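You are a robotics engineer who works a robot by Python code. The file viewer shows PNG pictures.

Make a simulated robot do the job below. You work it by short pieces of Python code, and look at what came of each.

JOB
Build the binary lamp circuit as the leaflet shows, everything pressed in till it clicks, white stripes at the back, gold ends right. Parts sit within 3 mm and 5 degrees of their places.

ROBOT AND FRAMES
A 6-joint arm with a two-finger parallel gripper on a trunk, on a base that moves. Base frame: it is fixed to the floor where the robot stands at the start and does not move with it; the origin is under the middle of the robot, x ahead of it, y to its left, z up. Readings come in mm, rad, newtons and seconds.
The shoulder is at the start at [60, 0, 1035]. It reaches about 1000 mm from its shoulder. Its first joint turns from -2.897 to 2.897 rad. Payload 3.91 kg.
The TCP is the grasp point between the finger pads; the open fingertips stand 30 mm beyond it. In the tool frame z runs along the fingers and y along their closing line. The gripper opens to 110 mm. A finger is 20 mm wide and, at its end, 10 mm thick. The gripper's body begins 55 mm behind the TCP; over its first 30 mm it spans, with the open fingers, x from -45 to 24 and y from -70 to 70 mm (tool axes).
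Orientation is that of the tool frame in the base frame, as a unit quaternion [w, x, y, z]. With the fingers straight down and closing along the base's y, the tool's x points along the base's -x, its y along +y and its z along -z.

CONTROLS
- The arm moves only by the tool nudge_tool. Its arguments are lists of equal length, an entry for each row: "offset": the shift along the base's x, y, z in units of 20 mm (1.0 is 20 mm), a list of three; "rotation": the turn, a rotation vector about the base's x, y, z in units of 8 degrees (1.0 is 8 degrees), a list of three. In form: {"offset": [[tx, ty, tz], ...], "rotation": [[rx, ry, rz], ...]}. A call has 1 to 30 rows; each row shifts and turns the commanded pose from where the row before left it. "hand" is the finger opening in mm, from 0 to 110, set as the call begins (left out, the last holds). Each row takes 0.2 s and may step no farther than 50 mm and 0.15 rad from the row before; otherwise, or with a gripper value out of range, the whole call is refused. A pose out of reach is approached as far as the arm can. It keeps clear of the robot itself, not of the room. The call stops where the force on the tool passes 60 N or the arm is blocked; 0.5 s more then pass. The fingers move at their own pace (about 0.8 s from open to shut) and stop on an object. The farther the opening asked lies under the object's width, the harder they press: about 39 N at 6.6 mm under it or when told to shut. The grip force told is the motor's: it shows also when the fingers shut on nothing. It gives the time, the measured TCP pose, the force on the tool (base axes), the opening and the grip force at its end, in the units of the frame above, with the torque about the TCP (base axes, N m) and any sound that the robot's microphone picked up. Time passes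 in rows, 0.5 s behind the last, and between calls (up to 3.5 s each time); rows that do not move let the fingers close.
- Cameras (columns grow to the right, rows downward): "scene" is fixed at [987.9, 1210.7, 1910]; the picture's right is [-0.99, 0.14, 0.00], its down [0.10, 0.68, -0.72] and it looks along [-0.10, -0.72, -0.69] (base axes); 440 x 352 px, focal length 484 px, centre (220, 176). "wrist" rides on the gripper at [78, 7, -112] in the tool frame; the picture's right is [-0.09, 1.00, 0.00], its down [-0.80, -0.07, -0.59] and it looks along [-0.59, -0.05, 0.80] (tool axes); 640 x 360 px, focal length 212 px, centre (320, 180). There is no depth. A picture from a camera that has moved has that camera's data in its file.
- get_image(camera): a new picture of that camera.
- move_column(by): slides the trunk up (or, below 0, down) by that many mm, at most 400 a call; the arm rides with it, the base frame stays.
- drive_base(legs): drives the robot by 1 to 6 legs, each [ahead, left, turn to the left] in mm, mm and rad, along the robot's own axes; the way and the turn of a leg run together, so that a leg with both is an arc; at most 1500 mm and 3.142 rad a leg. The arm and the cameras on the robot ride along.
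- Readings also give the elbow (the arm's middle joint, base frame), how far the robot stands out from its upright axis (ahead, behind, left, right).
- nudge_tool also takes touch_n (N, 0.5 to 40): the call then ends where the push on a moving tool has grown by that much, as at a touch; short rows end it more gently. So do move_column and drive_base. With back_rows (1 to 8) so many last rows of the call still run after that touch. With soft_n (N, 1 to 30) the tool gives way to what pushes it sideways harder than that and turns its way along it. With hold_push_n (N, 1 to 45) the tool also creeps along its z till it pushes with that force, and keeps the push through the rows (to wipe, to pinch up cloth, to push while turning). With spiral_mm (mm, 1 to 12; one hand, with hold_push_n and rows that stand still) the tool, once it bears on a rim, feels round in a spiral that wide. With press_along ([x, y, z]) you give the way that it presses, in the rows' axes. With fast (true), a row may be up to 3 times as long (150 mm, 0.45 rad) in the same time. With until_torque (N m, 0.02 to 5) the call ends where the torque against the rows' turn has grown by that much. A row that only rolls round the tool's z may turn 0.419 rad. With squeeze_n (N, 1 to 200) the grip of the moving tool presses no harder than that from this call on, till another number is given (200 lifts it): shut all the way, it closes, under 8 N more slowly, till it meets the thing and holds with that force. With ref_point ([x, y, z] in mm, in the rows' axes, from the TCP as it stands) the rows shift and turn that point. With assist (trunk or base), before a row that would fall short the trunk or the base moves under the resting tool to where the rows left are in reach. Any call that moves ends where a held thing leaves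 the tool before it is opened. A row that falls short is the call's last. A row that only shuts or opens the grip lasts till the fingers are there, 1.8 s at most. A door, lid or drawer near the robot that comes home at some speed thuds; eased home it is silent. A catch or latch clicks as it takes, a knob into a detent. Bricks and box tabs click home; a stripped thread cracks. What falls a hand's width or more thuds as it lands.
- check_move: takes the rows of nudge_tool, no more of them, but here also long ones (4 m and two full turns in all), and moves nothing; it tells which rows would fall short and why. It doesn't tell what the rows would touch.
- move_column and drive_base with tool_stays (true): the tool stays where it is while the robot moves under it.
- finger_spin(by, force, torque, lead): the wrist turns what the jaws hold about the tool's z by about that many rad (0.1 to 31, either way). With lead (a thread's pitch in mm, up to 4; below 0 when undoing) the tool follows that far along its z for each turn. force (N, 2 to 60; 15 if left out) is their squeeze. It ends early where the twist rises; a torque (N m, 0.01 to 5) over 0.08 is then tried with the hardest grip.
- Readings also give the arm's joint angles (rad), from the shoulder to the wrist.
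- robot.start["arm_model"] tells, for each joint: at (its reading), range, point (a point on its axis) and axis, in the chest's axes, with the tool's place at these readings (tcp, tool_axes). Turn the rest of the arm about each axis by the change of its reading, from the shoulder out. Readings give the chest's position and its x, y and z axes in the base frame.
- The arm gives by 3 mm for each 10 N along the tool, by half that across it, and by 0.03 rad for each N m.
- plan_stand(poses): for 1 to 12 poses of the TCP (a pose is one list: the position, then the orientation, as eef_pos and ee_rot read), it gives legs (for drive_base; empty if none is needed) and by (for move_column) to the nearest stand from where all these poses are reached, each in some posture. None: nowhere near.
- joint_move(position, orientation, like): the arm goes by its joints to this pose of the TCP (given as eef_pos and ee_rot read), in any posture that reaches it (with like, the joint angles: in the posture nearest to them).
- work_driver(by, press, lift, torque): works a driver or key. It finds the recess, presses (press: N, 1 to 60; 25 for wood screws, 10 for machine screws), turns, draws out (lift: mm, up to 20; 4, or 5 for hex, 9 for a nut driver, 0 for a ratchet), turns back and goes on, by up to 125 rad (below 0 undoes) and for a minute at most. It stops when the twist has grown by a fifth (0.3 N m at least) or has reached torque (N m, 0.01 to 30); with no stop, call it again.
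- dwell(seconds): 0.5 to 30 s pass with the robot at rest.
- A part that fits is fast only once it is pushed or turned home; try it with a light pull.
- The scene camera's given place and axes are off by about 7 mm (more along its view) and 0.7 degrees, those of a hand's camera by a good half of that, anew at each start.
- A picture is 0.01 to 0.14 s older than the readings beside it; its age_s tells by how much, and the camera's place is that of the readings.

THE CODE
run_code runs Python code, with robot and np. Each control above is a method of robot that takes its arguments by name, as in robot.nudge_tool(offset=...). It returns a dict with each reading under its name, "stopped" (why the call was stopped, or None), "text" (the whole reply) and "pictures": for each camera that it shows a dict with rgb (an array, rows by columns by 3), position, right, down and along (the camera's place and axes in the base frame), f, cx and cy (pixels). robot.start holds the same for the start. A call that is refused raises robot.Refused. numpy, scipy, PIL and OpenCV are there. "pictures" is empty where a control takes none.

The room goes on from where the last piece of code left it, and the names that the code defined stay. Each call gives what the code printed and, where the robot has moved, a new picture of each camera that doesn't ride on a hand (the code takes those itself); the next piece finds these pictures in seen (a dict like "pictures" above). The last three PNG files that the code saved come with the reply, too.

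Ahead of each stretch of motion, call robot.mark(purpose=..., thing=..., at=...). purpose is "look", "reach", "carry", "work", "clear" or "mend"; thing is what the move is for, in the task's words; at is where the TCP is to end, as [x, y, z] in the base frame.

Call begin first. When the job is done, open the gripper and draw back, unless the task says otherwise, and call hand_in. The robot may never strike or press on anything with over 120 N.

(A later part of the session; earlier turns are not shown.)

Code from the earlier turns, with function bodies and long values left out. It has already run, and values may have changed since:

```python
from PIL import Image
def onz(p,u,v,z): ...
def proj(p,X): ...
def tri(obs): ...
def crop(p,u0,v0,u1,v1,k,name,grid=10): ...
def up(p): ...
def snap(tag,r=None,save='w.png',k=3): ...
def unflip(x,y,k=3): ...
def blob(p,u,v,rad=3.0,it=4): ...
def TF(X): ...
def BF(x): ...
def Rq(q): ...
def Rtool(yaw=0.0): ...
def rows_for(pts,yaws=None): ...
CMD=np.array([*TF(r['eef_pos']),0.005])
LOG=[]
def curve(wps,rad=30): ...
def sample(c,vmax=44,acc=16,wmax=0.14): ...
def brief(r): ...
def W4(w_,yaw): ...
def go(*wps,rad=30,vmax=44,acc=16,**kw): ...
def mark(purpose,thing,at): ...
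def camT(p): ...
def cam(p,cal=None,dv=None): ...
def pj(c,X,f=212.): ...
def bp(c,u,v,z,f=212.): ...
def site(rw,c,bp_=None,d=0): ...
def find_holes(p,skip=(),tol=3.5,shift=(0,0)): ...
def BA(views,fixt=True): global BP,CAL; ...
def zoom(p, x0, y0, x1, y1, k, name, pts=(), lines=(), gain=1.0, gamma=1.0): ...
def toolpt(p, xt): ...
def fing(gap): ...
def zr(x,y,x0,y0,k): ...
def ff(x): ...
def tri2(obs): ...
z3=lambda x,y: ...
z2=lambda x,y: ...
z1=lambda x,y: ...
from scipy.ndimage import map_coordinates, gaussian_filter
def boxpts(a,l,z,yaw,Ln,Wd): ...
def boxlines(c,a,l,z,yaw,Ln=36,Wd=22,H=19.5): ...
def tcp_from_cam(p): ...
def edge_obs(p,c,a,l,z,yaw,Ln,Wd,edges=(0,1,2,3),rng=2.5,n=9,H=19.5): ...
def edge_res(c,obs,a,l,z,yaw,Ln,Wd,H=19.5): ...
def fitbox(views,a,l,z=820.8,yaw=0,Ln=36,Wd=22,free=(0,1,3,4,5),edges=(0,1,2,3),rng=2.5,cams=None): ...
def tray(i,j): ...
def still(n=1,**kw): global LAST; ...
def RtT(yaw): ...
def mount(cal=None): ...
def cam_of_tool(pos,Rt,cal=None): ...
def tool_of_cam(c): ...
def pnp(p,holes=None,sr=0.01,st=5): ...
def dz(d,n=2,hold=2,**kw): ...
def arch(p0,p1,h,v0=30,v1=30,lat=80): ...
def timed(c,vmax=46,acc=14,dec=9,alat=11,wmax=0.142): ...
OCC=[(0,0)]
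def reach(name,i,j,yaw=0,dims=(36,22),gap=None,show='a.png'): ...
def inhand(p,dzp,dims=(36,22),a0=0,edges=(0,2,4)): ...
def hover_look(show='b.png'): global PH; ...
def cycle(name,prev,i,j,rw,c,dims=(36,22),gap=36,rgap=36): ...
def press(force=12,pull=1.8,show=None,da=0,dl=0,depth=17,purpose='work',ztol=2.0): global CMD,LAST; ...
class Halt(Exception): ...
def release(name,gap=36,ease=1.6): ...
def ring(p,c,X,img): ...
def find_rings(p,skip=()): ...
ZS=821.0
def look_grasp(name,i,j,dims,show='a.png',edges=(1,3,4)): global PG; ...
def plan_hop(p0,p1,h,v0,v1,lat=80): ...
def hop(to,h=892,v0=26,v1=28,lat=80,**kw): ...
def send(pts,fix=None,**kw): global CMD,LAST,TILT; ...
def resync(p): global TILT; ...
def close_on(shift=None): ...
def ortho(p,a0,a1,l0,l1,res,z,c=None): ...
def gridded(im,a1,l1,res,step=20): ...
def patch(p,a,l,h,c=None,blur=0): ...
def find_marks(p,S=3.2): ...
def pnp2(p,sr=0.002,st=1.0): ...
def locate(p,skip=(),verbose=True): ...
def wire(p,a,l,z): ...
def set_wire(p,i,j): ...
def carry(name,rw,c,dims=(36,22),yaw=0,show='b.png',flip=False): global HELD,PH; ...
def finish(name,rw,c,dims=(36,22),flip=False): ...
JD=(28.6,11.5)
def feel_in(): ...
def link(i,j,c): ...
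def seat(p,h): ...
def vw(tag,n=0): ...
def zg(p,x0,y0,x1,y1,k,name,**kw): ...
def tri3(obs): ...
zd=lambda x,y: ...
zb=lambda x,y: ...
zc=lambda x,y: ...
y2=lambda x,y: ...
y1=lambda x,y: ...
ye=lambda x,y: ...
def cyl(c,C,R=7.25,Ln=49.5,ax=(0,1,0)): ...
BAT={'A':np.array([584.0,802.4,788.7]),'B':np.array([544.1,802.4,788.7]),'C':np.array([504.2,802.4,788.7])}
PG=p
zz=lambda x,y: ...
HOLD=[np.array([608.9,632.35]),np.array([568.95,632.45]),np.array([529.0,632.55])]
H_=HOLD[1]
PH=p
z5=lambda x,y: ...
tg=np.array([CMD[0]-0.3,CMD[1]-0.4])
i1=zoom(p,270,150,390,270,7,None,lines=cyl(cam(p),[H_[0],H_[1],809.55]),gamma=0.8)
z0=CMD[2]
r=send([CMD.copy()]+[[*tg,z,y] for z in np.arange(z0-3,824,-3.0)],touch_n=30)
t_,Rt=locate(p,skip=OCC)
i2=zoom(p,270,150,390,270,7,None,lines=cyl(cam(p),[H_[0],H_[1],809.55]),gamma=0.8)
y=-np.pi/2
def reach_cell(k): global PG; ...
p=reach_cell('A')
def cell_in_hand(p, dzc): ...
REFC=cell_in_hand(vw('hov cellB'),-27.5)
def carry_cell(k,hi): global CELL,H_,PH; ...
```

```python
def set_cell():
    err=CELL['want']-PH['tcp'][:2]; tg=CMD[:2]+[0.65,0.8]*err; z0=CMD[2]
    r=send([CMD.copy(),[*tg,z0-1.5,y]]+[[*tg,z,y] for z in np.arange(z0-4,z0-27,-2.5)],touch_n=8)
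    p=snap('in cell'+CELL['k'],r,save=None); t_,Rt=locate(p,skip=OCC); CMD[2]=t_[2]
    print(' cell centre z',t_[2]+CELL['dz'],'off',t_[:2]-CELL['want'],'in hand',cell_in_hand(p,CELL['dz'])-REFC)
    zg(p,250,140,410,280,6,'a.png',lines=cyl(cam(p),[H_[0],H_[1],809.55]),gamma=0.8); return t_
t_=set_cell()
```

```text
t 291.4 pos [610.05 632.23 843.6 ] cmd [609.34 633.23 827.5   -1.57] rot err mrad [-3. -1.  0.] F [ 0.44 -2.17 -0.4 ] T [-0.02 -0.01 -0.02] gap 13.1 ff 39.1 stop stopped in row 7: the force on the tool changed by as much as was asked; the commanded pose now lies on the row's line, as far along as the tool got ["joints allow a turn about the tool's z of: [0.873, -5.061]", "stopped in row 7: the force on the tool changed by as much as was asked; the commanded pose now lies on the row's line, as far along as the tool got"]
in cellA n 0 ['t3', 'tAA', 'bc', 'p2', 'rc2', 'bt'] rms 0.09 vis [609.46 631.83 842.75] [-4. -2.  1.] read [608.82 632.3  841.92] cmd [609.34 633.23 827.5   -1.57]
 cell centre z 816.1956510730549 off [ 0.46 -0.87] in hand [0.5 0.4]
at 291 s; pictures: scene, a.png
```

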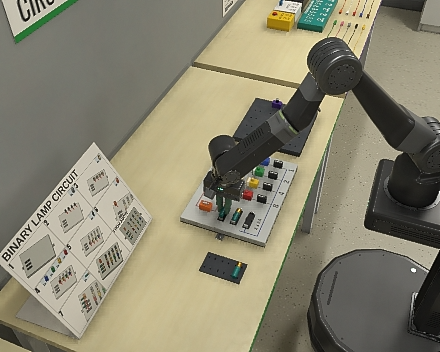

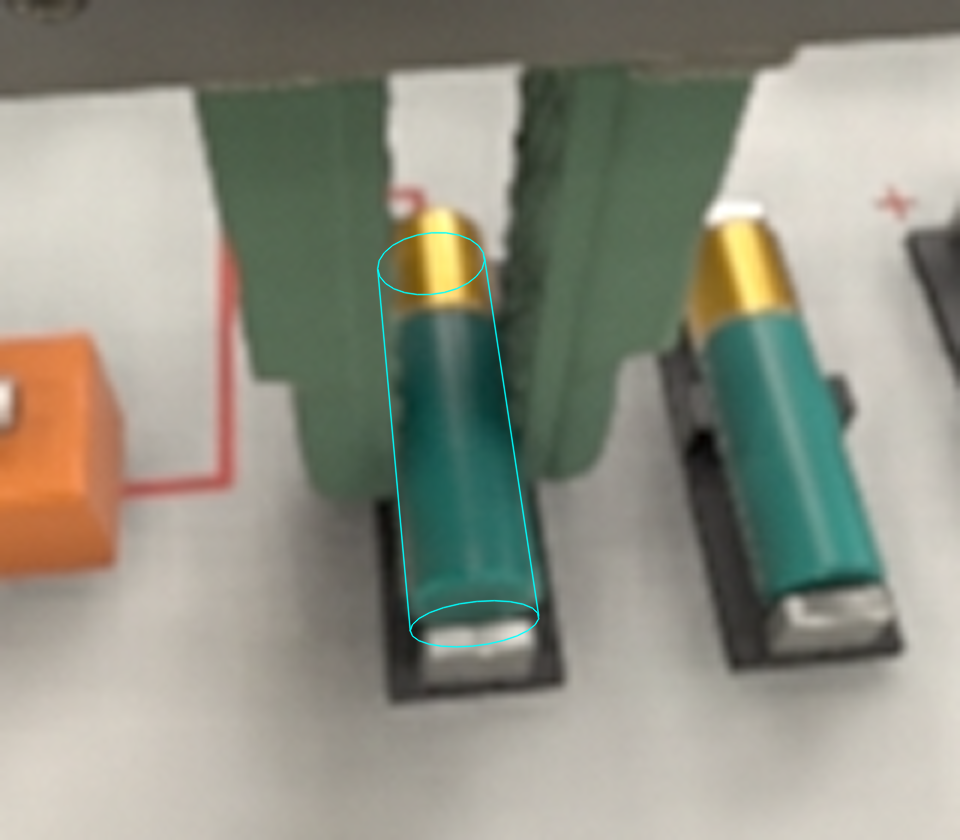

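```python
def press_cell():
    k=CELL['k']; mark('work','AA cell',(H_[0],H_[1],849))
    r=still(1,hand=20)
    p=snap('drop cell'+k,r,save=None); t_,Rt=locate(p,skip=OCC)
    i0=zoom(p,270,150,390,270,5,None,lines=cyl(cam(p),[H_[0],H_[1],809.55]),gamma=0.8)
    z0=CMD[2]; tg=CMD[:2]+[0.6,0.3]*(H_-t_[:2])
    r=send([CMD.copy(),[*tg,z0+5,y],[*tg,z0+11,y],[*tg,z0+14.5,y]])
    r=still(1,hand=4)
    p=snap('over cell'+k,r,save=None); t_,Rt=locate(p,skip=OCC)
    i1=zoom(p,270,150,390,270,5,None,lines=cyl(cam(p),[H_[0],H_[1],809.55]),gamma=0.8)
    z0=CMD[2]
    r=send([CMD.copy()]+[[*tg,z,y] for z in np.arange(z0-3,824,-3.0)],touch_n=26)
    p=snap('pressed cell'+k,r,save=None); t_,Rt=locate(p,skip=OCC); CMD[2]=t_[2]-1.0
    i2=zoom(p,270,150,390,270,5,None,lines=cyl(cam(p),[H_[0],H_[1],809.55]),gamma=0.8)
    Image.fromarray(np.hstack([i0,i1,i2])).save('c.png'); return r.get('heard')
print(press_cell())
```

```text
t 292.4 pos [609.47 635.25 843.9 ] cmd [609.34 633.23 842.75  -1.57] rot err mrad [-5. -1.  0.] F [ 0.15  0.55 -0.4 ] T [-0.02 -0.    0.01] gap 19.7 ff 0.0 stop None ['mean force: [-0.41, -1.04, 0.7]', "joints allow a turn about the tool's z of: [0.873, -5.061]"]
drop cellA n 0 ['t3', 'tAA', 'bc', 'p2', 'rc2', 'bt'] rms 0.13 vis [609.63 633.76 842.71] [-5. -2.  1.] read [609.97 633.94 842.77] cmd [609.34 633.23 842.75  -1.57]
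t 293.4 pos [609.26 633.4  856.6 ] cmd [608.9  632.8  857.25  -1.57] rot err mrad [-6.  1. -3.] F [ 0.69  1.2  -1.  ] T [-0.    0.02  0.01] gap 19.7 ff 0.1 stop None ["joints allow a turn about the tool's z of: [0.873, -5.061]"]
t 294.2 pos [609.19 633.93 856.7 ] cmd [608.9  632.8  857.25  -1.57] rot err mrad [-7. -0.  0.] F [-0.29  0.3   0.7 ] T [-0.01  0.   -0.02] gap 3.8 ff 0.0 stop None ['mean force: [-0.25, -0.25, 0.14]', "joints allow a turn about the tool's z of: [0.873, -5.061]"]
over cellA n 0 ['t3', 'tAA', 'bc', 'p2', 'rc2', 'bt'] rms 0.10 vis [608.8  634.05 855.89] [-6. -1.  2.] read [609.53 634.36 855.86] cmd [608.9  632.8  857.25  -1.57]
t 296.5 pos [611.88 634.67 849.1 ] cmd [608.9  632.8  824.25  -1.57] rot err mrad [ 3. -6.  0.] F [0.33 2.03 4.6 ] T [0.02 0.   0.  ] gap 3.7 ff 0.1 stop stopped in row 9: the force on the tool changed by as much as was asked; the commanded pose now lies on the row's line, as far along as the tool got ["joints allow a turn about the tool's z of: [0.873, -5.061]", 'heard: snap', "stopped in row 9: the force on the tool changed by as much as was asked; the commanded pose now lies on the row's line, as far along as the tool got"]
pressed cellA n 0 ['t3', 'tAA', 'bc', 'p2', 'rc2', 'bt'] rms 0.09 vis [611.37 633.6  849.06] [ 2. -8.  1.] read [610.65 634.01 849.49] cmd [608.9  632.8  824.25  -1.57]
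snap
at 296 s; pictures: scene, c.png
```

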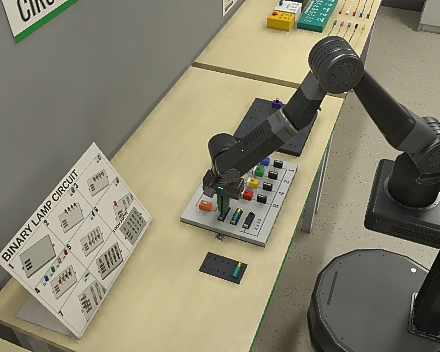

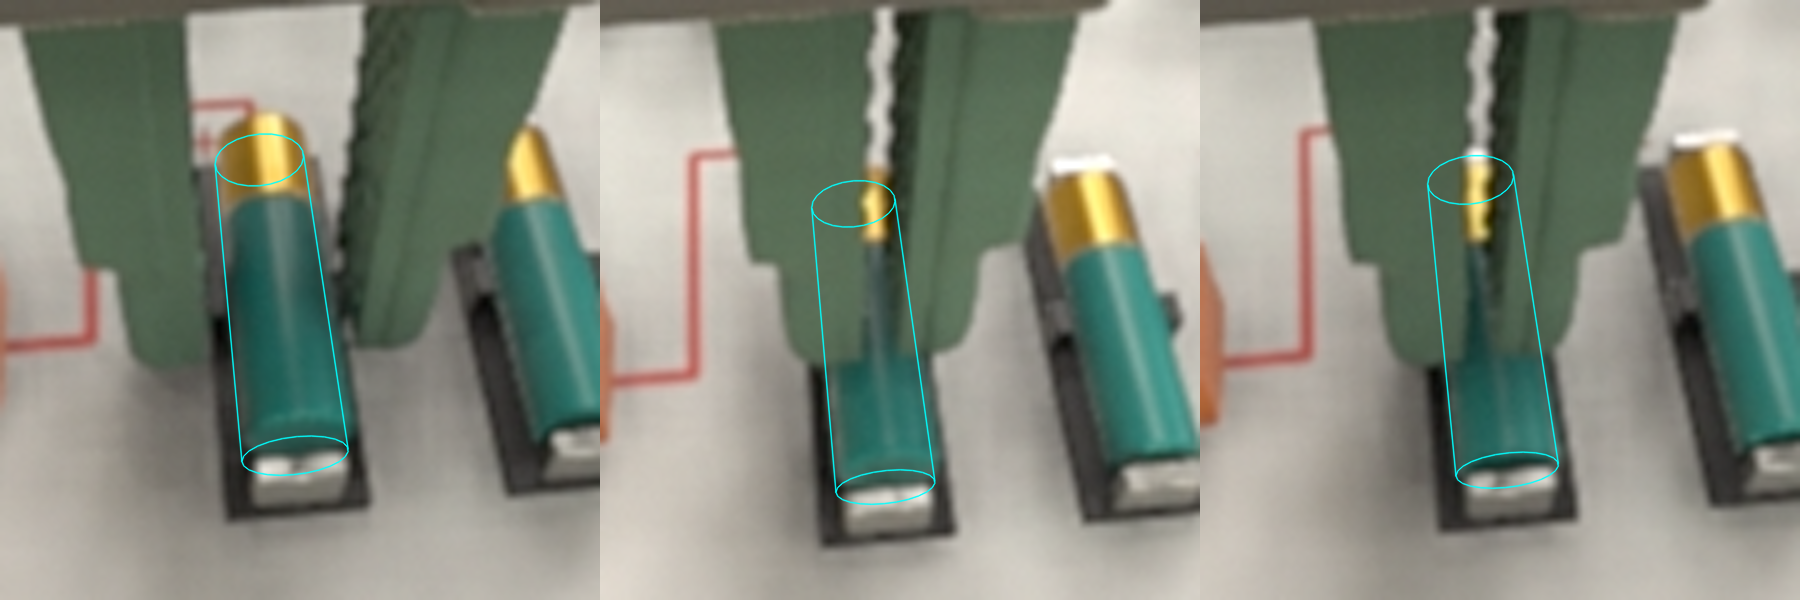

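```python
p=reach_cell('C')
print(cell_in_hand(p,788.7-p['tcp'][2])-REFC)
```

```text
rows 12
t 299.2 pos [503.87 800.97 816.7 ] cmd [503.9  801.9  816.5   -1.57] rot err mrad [-2.  4.  0.] F [-0.07 -0.27 -0.4 ] T [ 0.01 -0.03  0.03] gap 29.7 ff 0.0 stop None ["joints allow a turn about the tool's z of: [0.524, -5.411]"]
at cellC n 0 [] rms -1.00 vis [503.86 800.49 816.39] [-2.  2.  1.] read [503.86 800.49 816.39] cmd [503.9  801.9  816.5   -1.57]
[2.4 2.2]
at 299 s; pictures: scene, a.png
```

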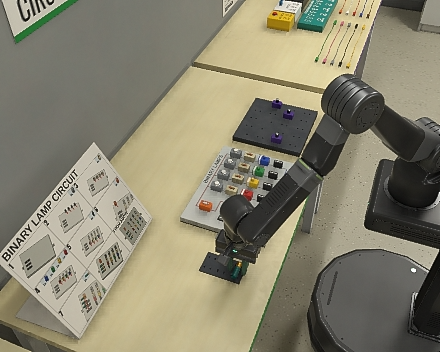

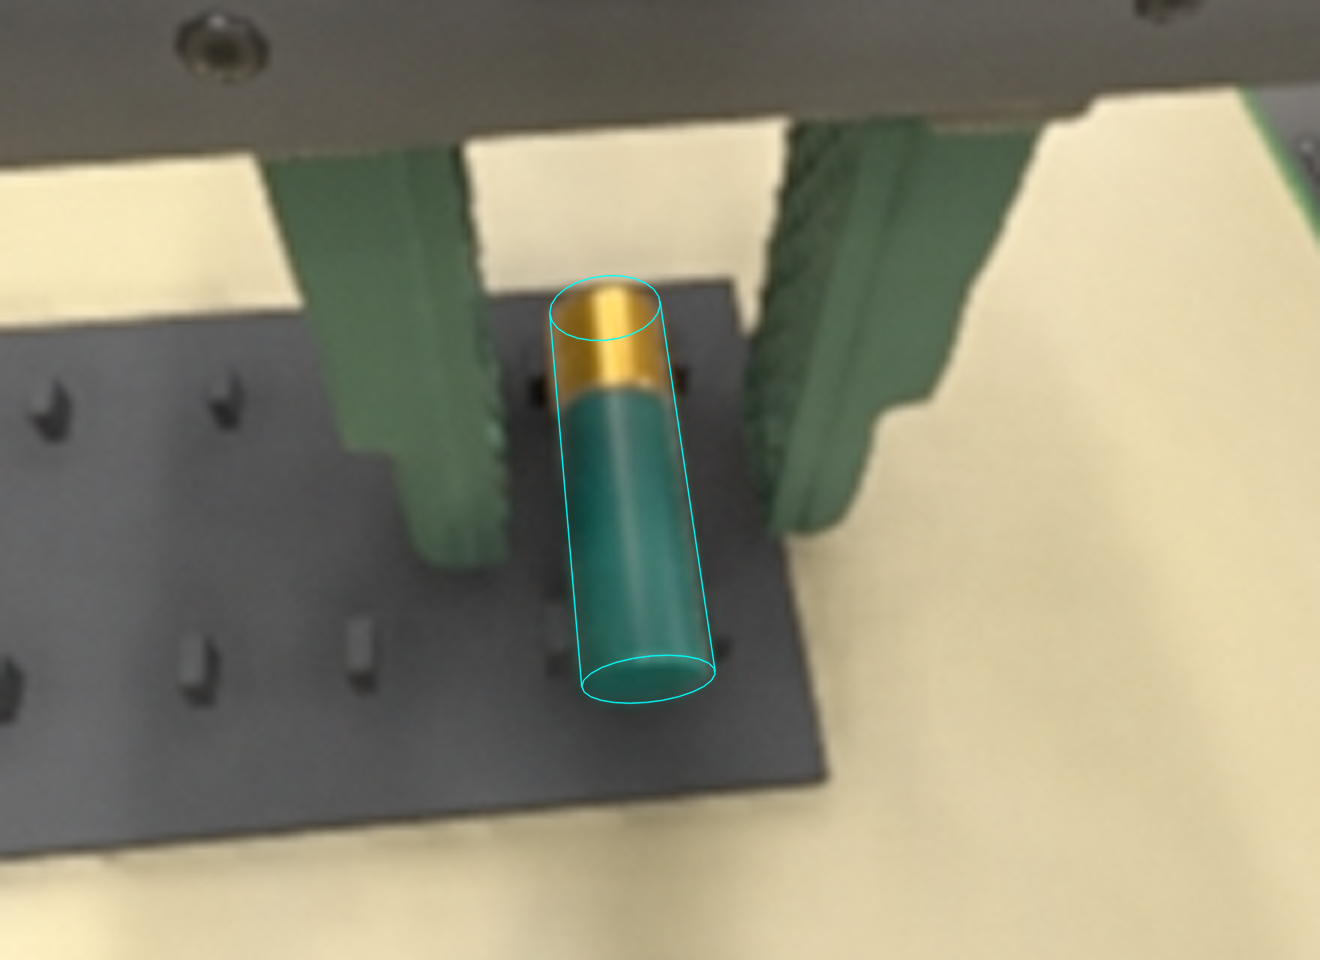

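```python
carry_cell('C',2)
if PH['n']>=3 and np.linalg.norm(CELL['want']-PH['tcp'][:2])<4 and PH['tcp'][2]>848.5: t_=set_cell()
```

```text
t 300.2 pos [504.33 800.77 816.5 ] cmd [503.9  801.9  816.5   -1.57] rot err mrad [-2.  4.  0.] F [ 0.2   0.46 -0.2 ] T [ 0.01  0.   -0.02] gap 12.8 ff 39.0 stop None ['mean force: [0.08, -0.24, 0.08]', "joints allow a turn about the tool's z of: [0.524, -5.411]"]
grip cellC n 0 [] rms -1.00 vis [504.29 800.42 816.19] [-3.  3.  1.] read [504.29 800.42 816.19] cmd [503.9  801.9  816.5   -1.57]
 dz -27.590886787651016 shift [2.8 2.4]
 rows 11
t 302.9 pos [528.32 627.99 853.2 ] cmd [528.3  630.45 854.    -1.57] rot err mrad [0. 0. 2.] F [ 0.68  0.62 -0.9 ] T [-0.03 -0.01  0.01] gap 12.8 ff 39.2 stop None ["joints allow a turn about the tool's z of: [0.698, -5.236]"]
hov cellC n 0 ['t3', 'bc', 'p0', 'rc1', 'rc2', 'bt'] rms 0.12 vis [527.66 629.16 851.77] [-3. -4.  1.] read [527.79 629.69 851.45] cmd [528.3  630.45 854.    -1.57]
 shift [2.7 2.6] err [1.44 1.64]
t 304.9 pos [529.87 630.5  843.8 ] cmd [529.24 631.76 827.5   -1.57] rot err mrad [-3. -1.  2.] F [ 0.26 -2.27  0.5 ] T [-0.02 -0.    0.02] gap 12.8 ff 39.2 stop stopped in row 8: the force on the tool changed by as much as was asked; the commanded pose now lies on the row's line, as far along as the tool got ["joints allow a turn about the tool's z of: [0.698, -5.236]", "stopped in row 8: the force on the tool changed by as much as was asked; the commanded pose now lies on the row's line, as far along as the tool got"]
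in cellC n 0 ['t3', 'bc', 'p0', 'rc1', 'rc2', 'bt'] rms 0.11 vis [529.42 630.19 843.01] [-1. -3.  1.] read [530.03 630.42 842.96] cmd [529.24 631.76 827.5   -1.57]
 cell centre z 815.4179211925049 off [ 0.32 -0.61] in hand [2.7 2.8]
at 305 s; pictures: scene, b.png, a.png
```

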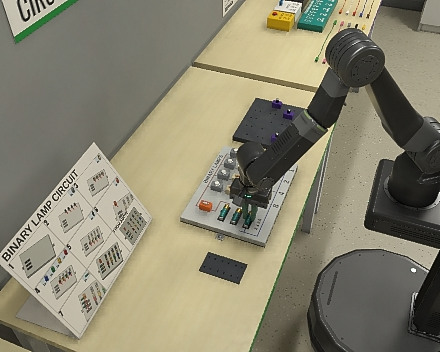

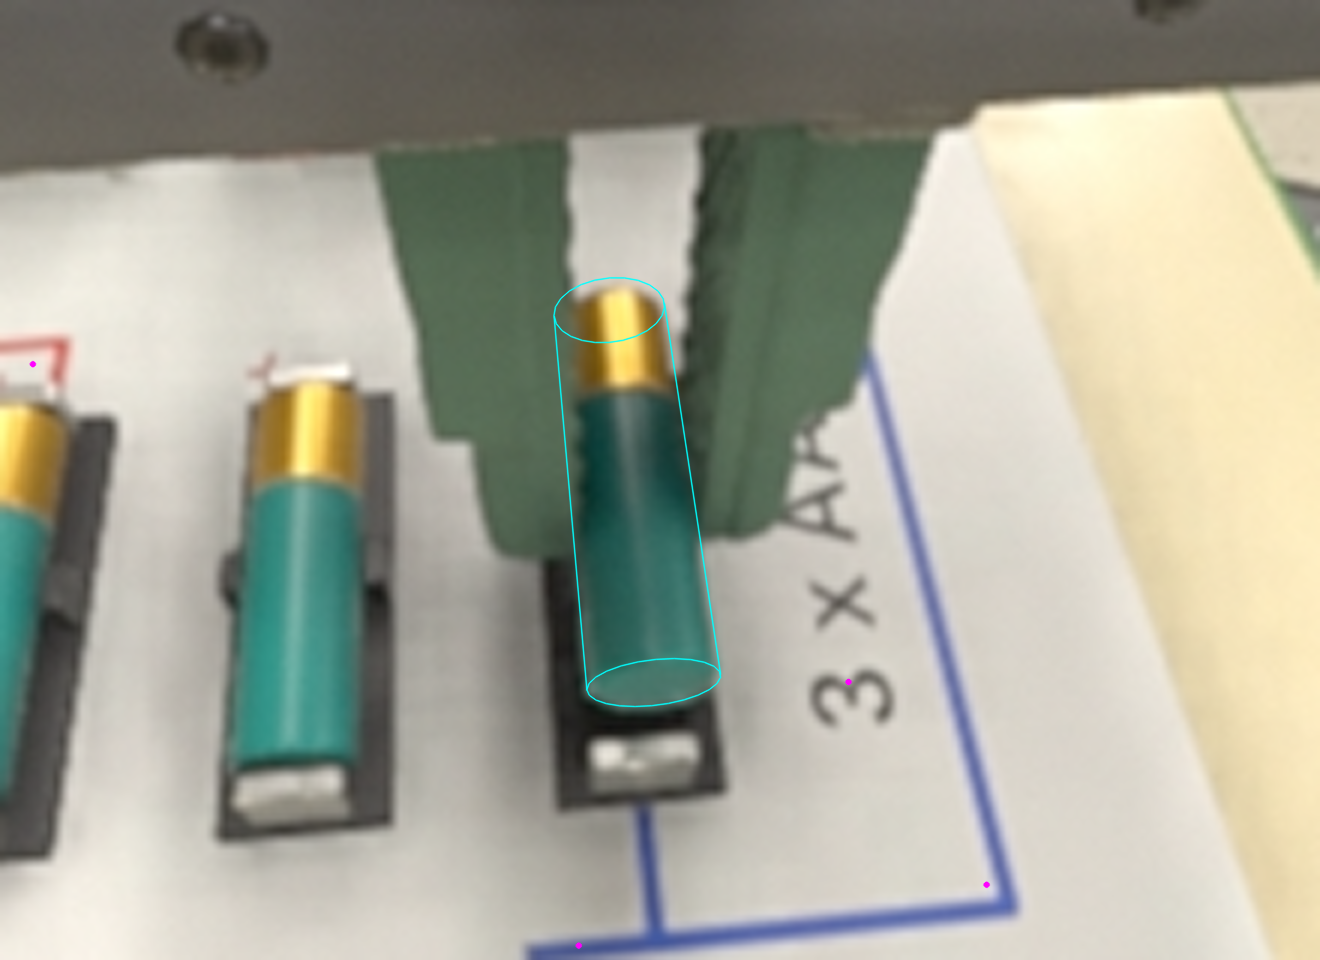

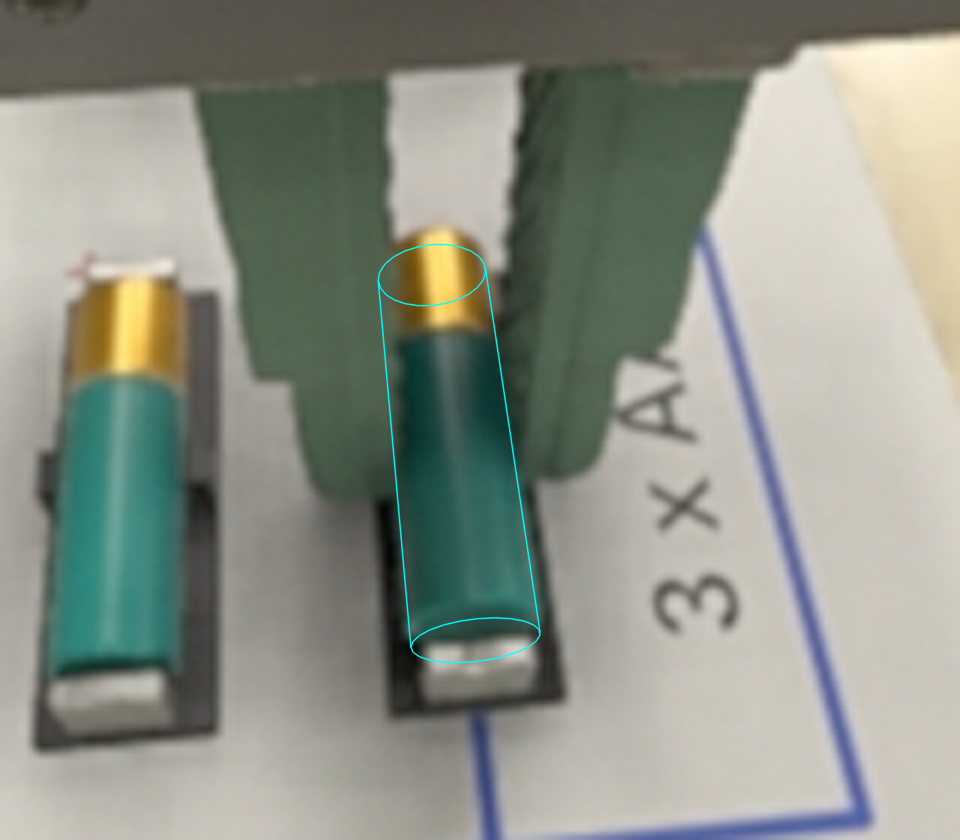

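```python
print(press_cell())
```

```text
t 305.6 pos [531.68 631.77 844.  ] cmd [529.24 631.76 843.01  -1.57] rot err mrad [-3. -1.  2.] F [ 0.4  -0.69  2.7 ] T [0.01 0.02 0.02] gap 19.4 ff 0.0 stop None ['mean force: [-1.23, -1.07, 0.3]', "joints allow a turn about the tool's z of: [0.698, -5.236]"]
drop cellC n 0 ['t3', 'bc', 'p0', 'rc1', 'rc2', 'bt'] rms 0.10 vis [530.31 631.56 842.82] [-3. -3.  1.] read [531.05 632.11 843.29] cmd [529.24 631.76 843.01  -1.57]
t 306.7 pos [530.68 632.11 858.1 ] cmd [528.45 632.06 857.51  -1.57] rot err mrad [-3. -1.  2.] F [-0.49 -0.75 -0.2 ] T [ 0.01 -0.03  0.02] gap 19.9 ff 0.1 stop None ["joints allow a turn about the tool's z of: [0.698, -5.236]"]
t 307.2 pos [530.65 632.56 858.2 ] cmd [528.45 632.06 857.51  -1.57] rot err mrad [-5. -1.  2.] F [ 0.22  0.01 -0.5 ] T [0.01 0.   0.02] gap 3.6 ff 0.1 stop None ['mean force: [-0.31, -0.18, -0.14]', "joints allow a turn about the tool's z of: [0.698, -5.236]"]
over cellC n 0 ['t3', 'bc', 'p0', 'rc1', 'rc2', 'bt'] rms 0.10 vis [529.18 632.94 857.49] [-5. -3.  1.] read [529.25 632.84 858.29] cmd [528.45 632.06 857.51  -1.57]
t 309.3 pos [530.01 632.07 849.4 ] cmd [528.45 632.06 824.51  -1.57] rot err mrad [-5. -1.  2.] F [ 0.7  -1.21  5.6 ] T [-0.03 -0.03 -0.03] gap 3.4 ff 0.1 stop stopped in row 8: the force on the tool changed by as much as was asked; the commanded pose now lies on the row's line, as far along as the tool got ["joints allow a turn about the tool's z of: [0.698, -5.236]", 'heard: snap', "stopped in row 8: the force on the tool changed by as much as was asked; the commanded pose now lies on the row's line, as far along as the tool got"]
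pressed cellC n 0 ['t3', 'bc', 'p0', 'rc1', 'rc2', 'bt'] rms 0.11 vis [529.03 632.35 848.8 ] [-4. -3.  1.] read [529.83 633.72 848.95] cmd [528.45 632.06 824.51  -1.57]
snap
at 309 s; pictures: scene, c.png
```

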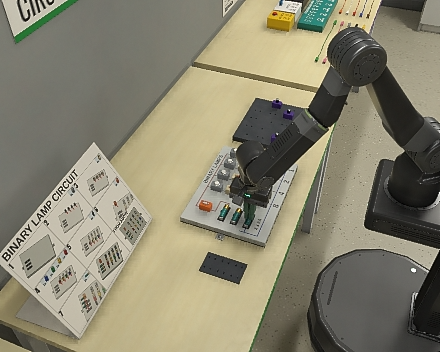

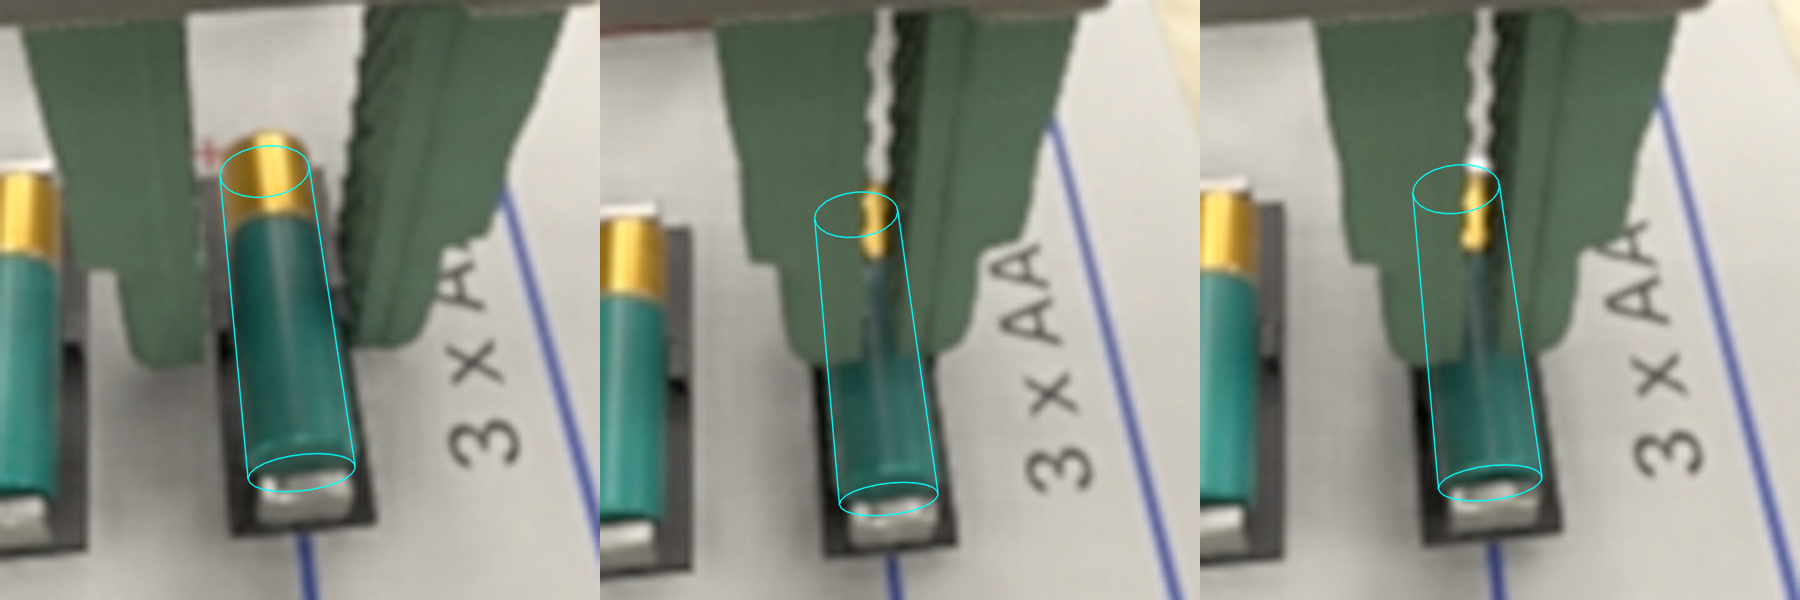

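```python
mark('clear','binary lamp circuit',(520,500,1010))
r=go((CMD[0],CMD[1],900,y),(520,500,1010,0),rad=30,hand=110)
p=snap('final',r,save='w.png'); t_,Rt=locate(p,skip=OCC); c=cam(p)
ls=sum([boxlines(c,*site(rw,cc)[:2],ZS,0,*((36,22) if rw<3 else JD),H=20.5)[:4] for rw in range(4) for cc in range(4)],[])+boxlines(c,*site(0,-1)[:2],ZS,0,H=20.5)[:4]+sum([cyl(c,[*h_,809.55]) for h_ in HOLD],[])
zg(p,180,140,460,300,6,'a.png',lines=ls)
print([(l_['clock'],l_['heard']) for l_ in LOG if 'heard' in l_]); print(sorted(OCC),len(OCC))
```

```text
t 313.2 pos [ 521.22  499.51 1011.7 ] cmd [ 520.  500. 1010.    0.] rot err mrad [-3. -5. -3.] F [0.78 0.45 0.3 ] T [-0.04  0.02  0.01] gap 109.7 ff 0.0 stop None ["joints allow a turn about the tool's z of: [2.443, -3.316]"]
final n 0 ['d8', 'd4', 'd2', 'd1', 't3', 'tAA', 'bc', 'p1', 'p2', 'p0', 'rc1', 'bt'] rms 0.06 vis [ 520.47  500.   1010.91] [-1. -4. -0.] read [ 520.71  499.34 1010.46] cmd [ 520.  500. 1010.    0.]
[(16.5, 'snap'), (32.6, 'snap'), (47.0, 'snap'), (59.7, 'snap'), (71.3, 'snap'), (73.0, 'pop'), (83.2, 'snap'), (91.6, 'snap'), (104.6, 'snap'), (119.2, 'snap'), (140.0, 'snap'), (157.9, 'snap'), (176.8, 'snap'), (189.4, 'snap'), (202.1, 'snap'), (217.1, 'snap'), (231.6, 'snap'), (245.9, 'snap'), (261.4, 'snap'), (283.5, 'snap'), (296.5, 'snap'), (309.3, 'snap')]
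[(0, -1), (0, 0), (0, 1), (0, 2), (0, 3), (1, 0), (1, 1), (1, 2), (1, 3), (2, 0), (2, 1), (2, 2), (2, 3), (3, 0), (3, 1), (3, 2), (3, 3)] 17
at 313 s; pictures: scene, w.png, a.png
```

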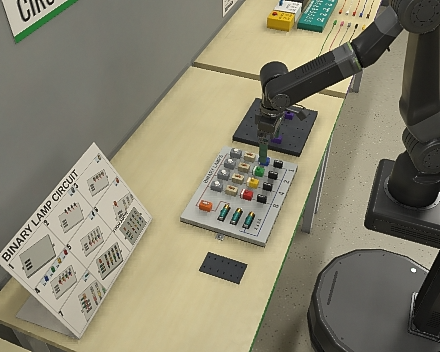

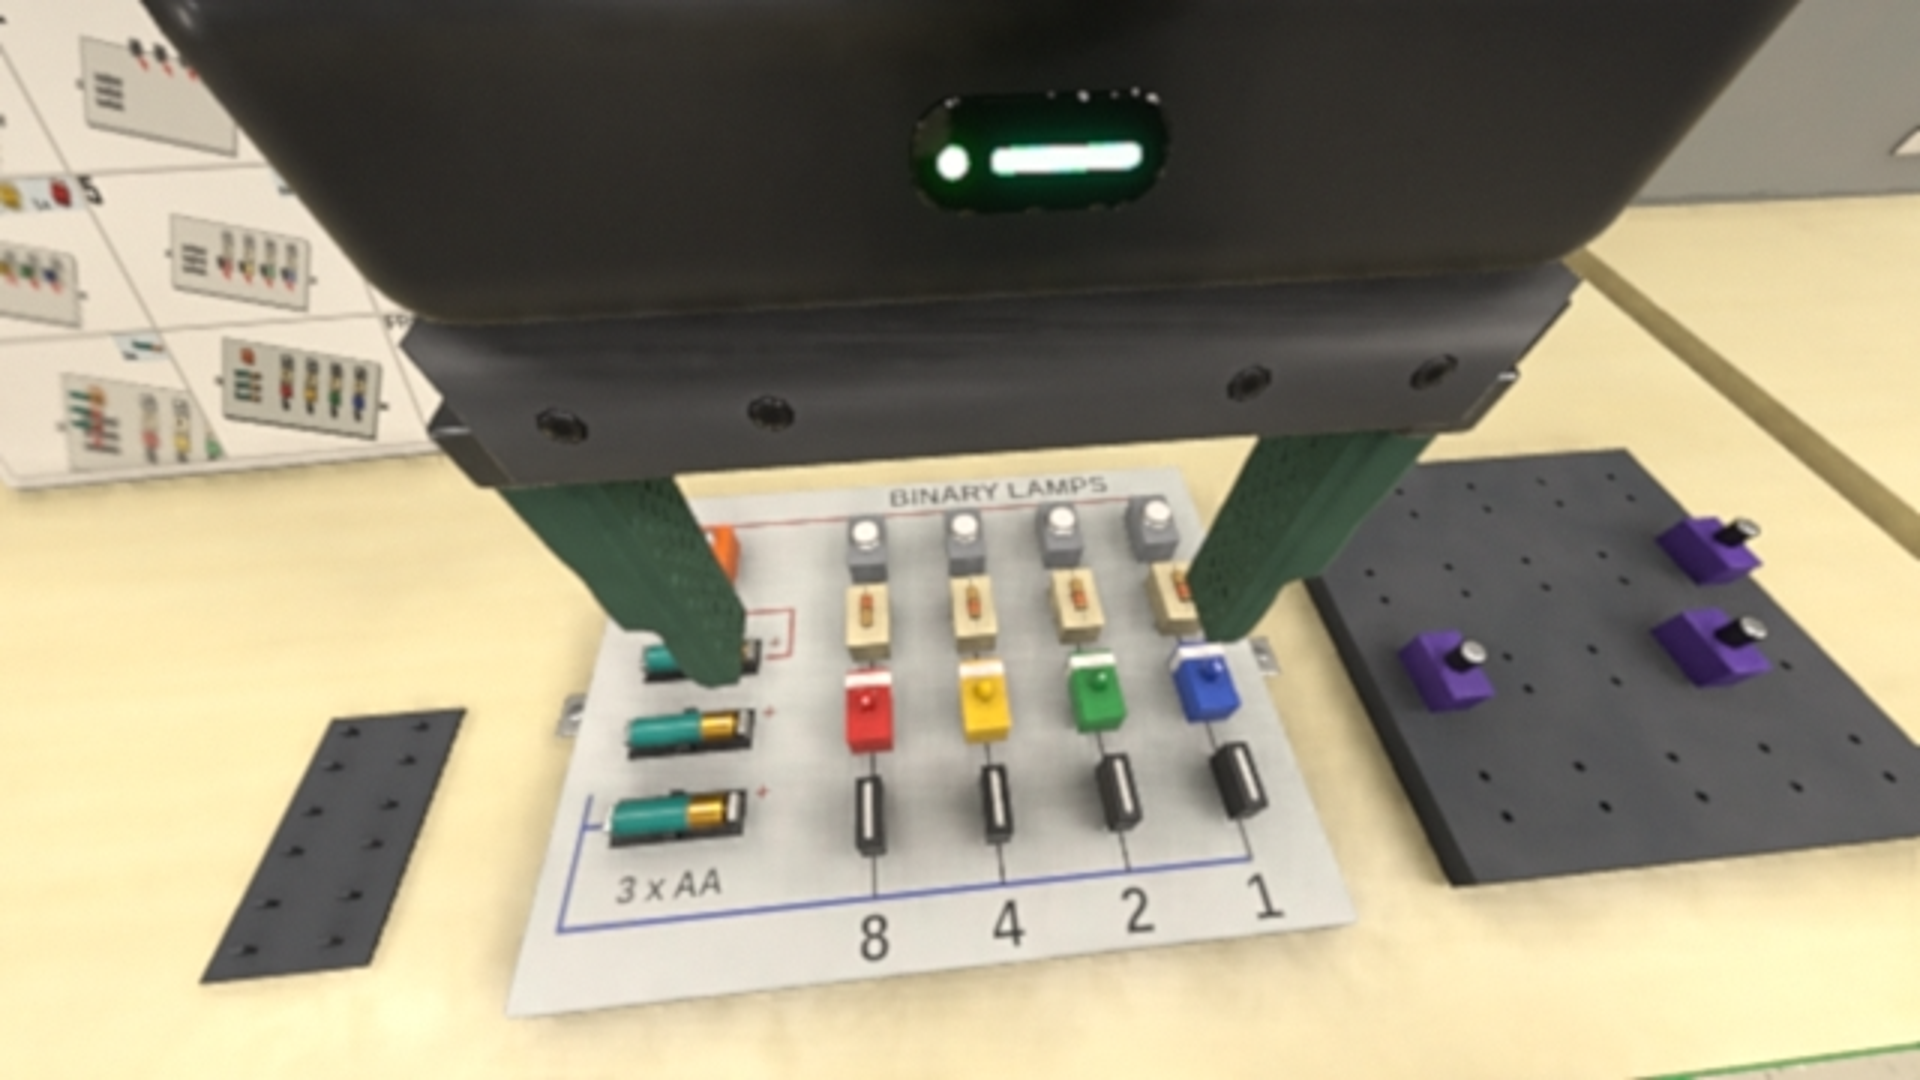

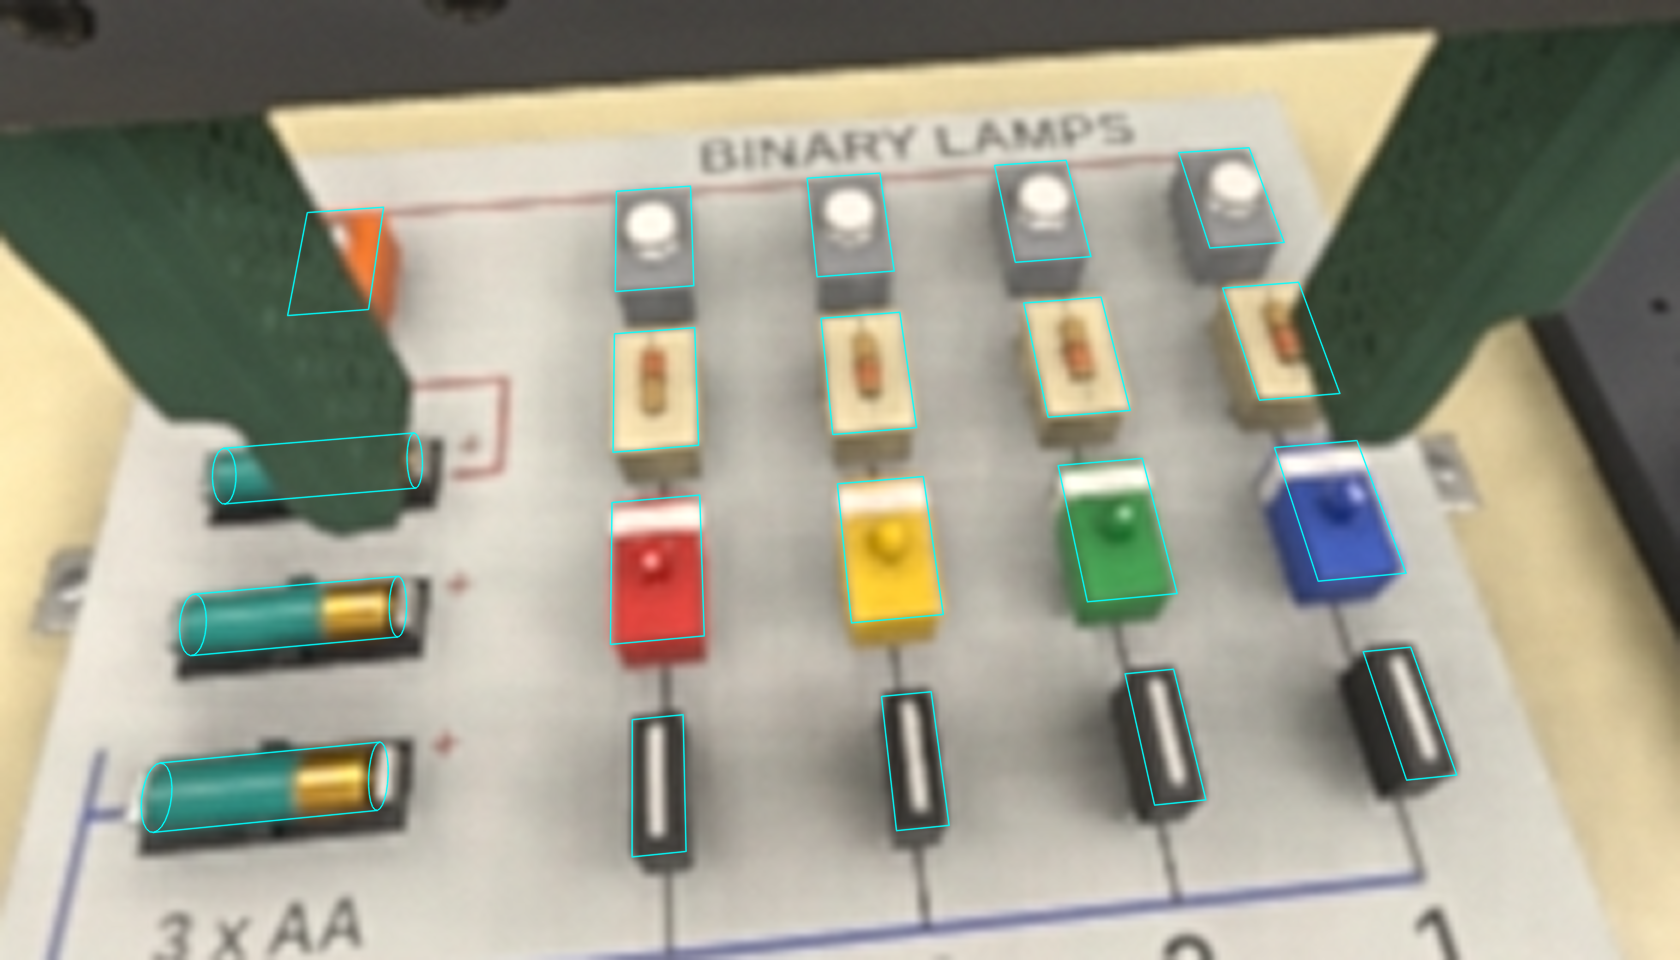

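Request:
hand_in()

```text
Handed in.
```

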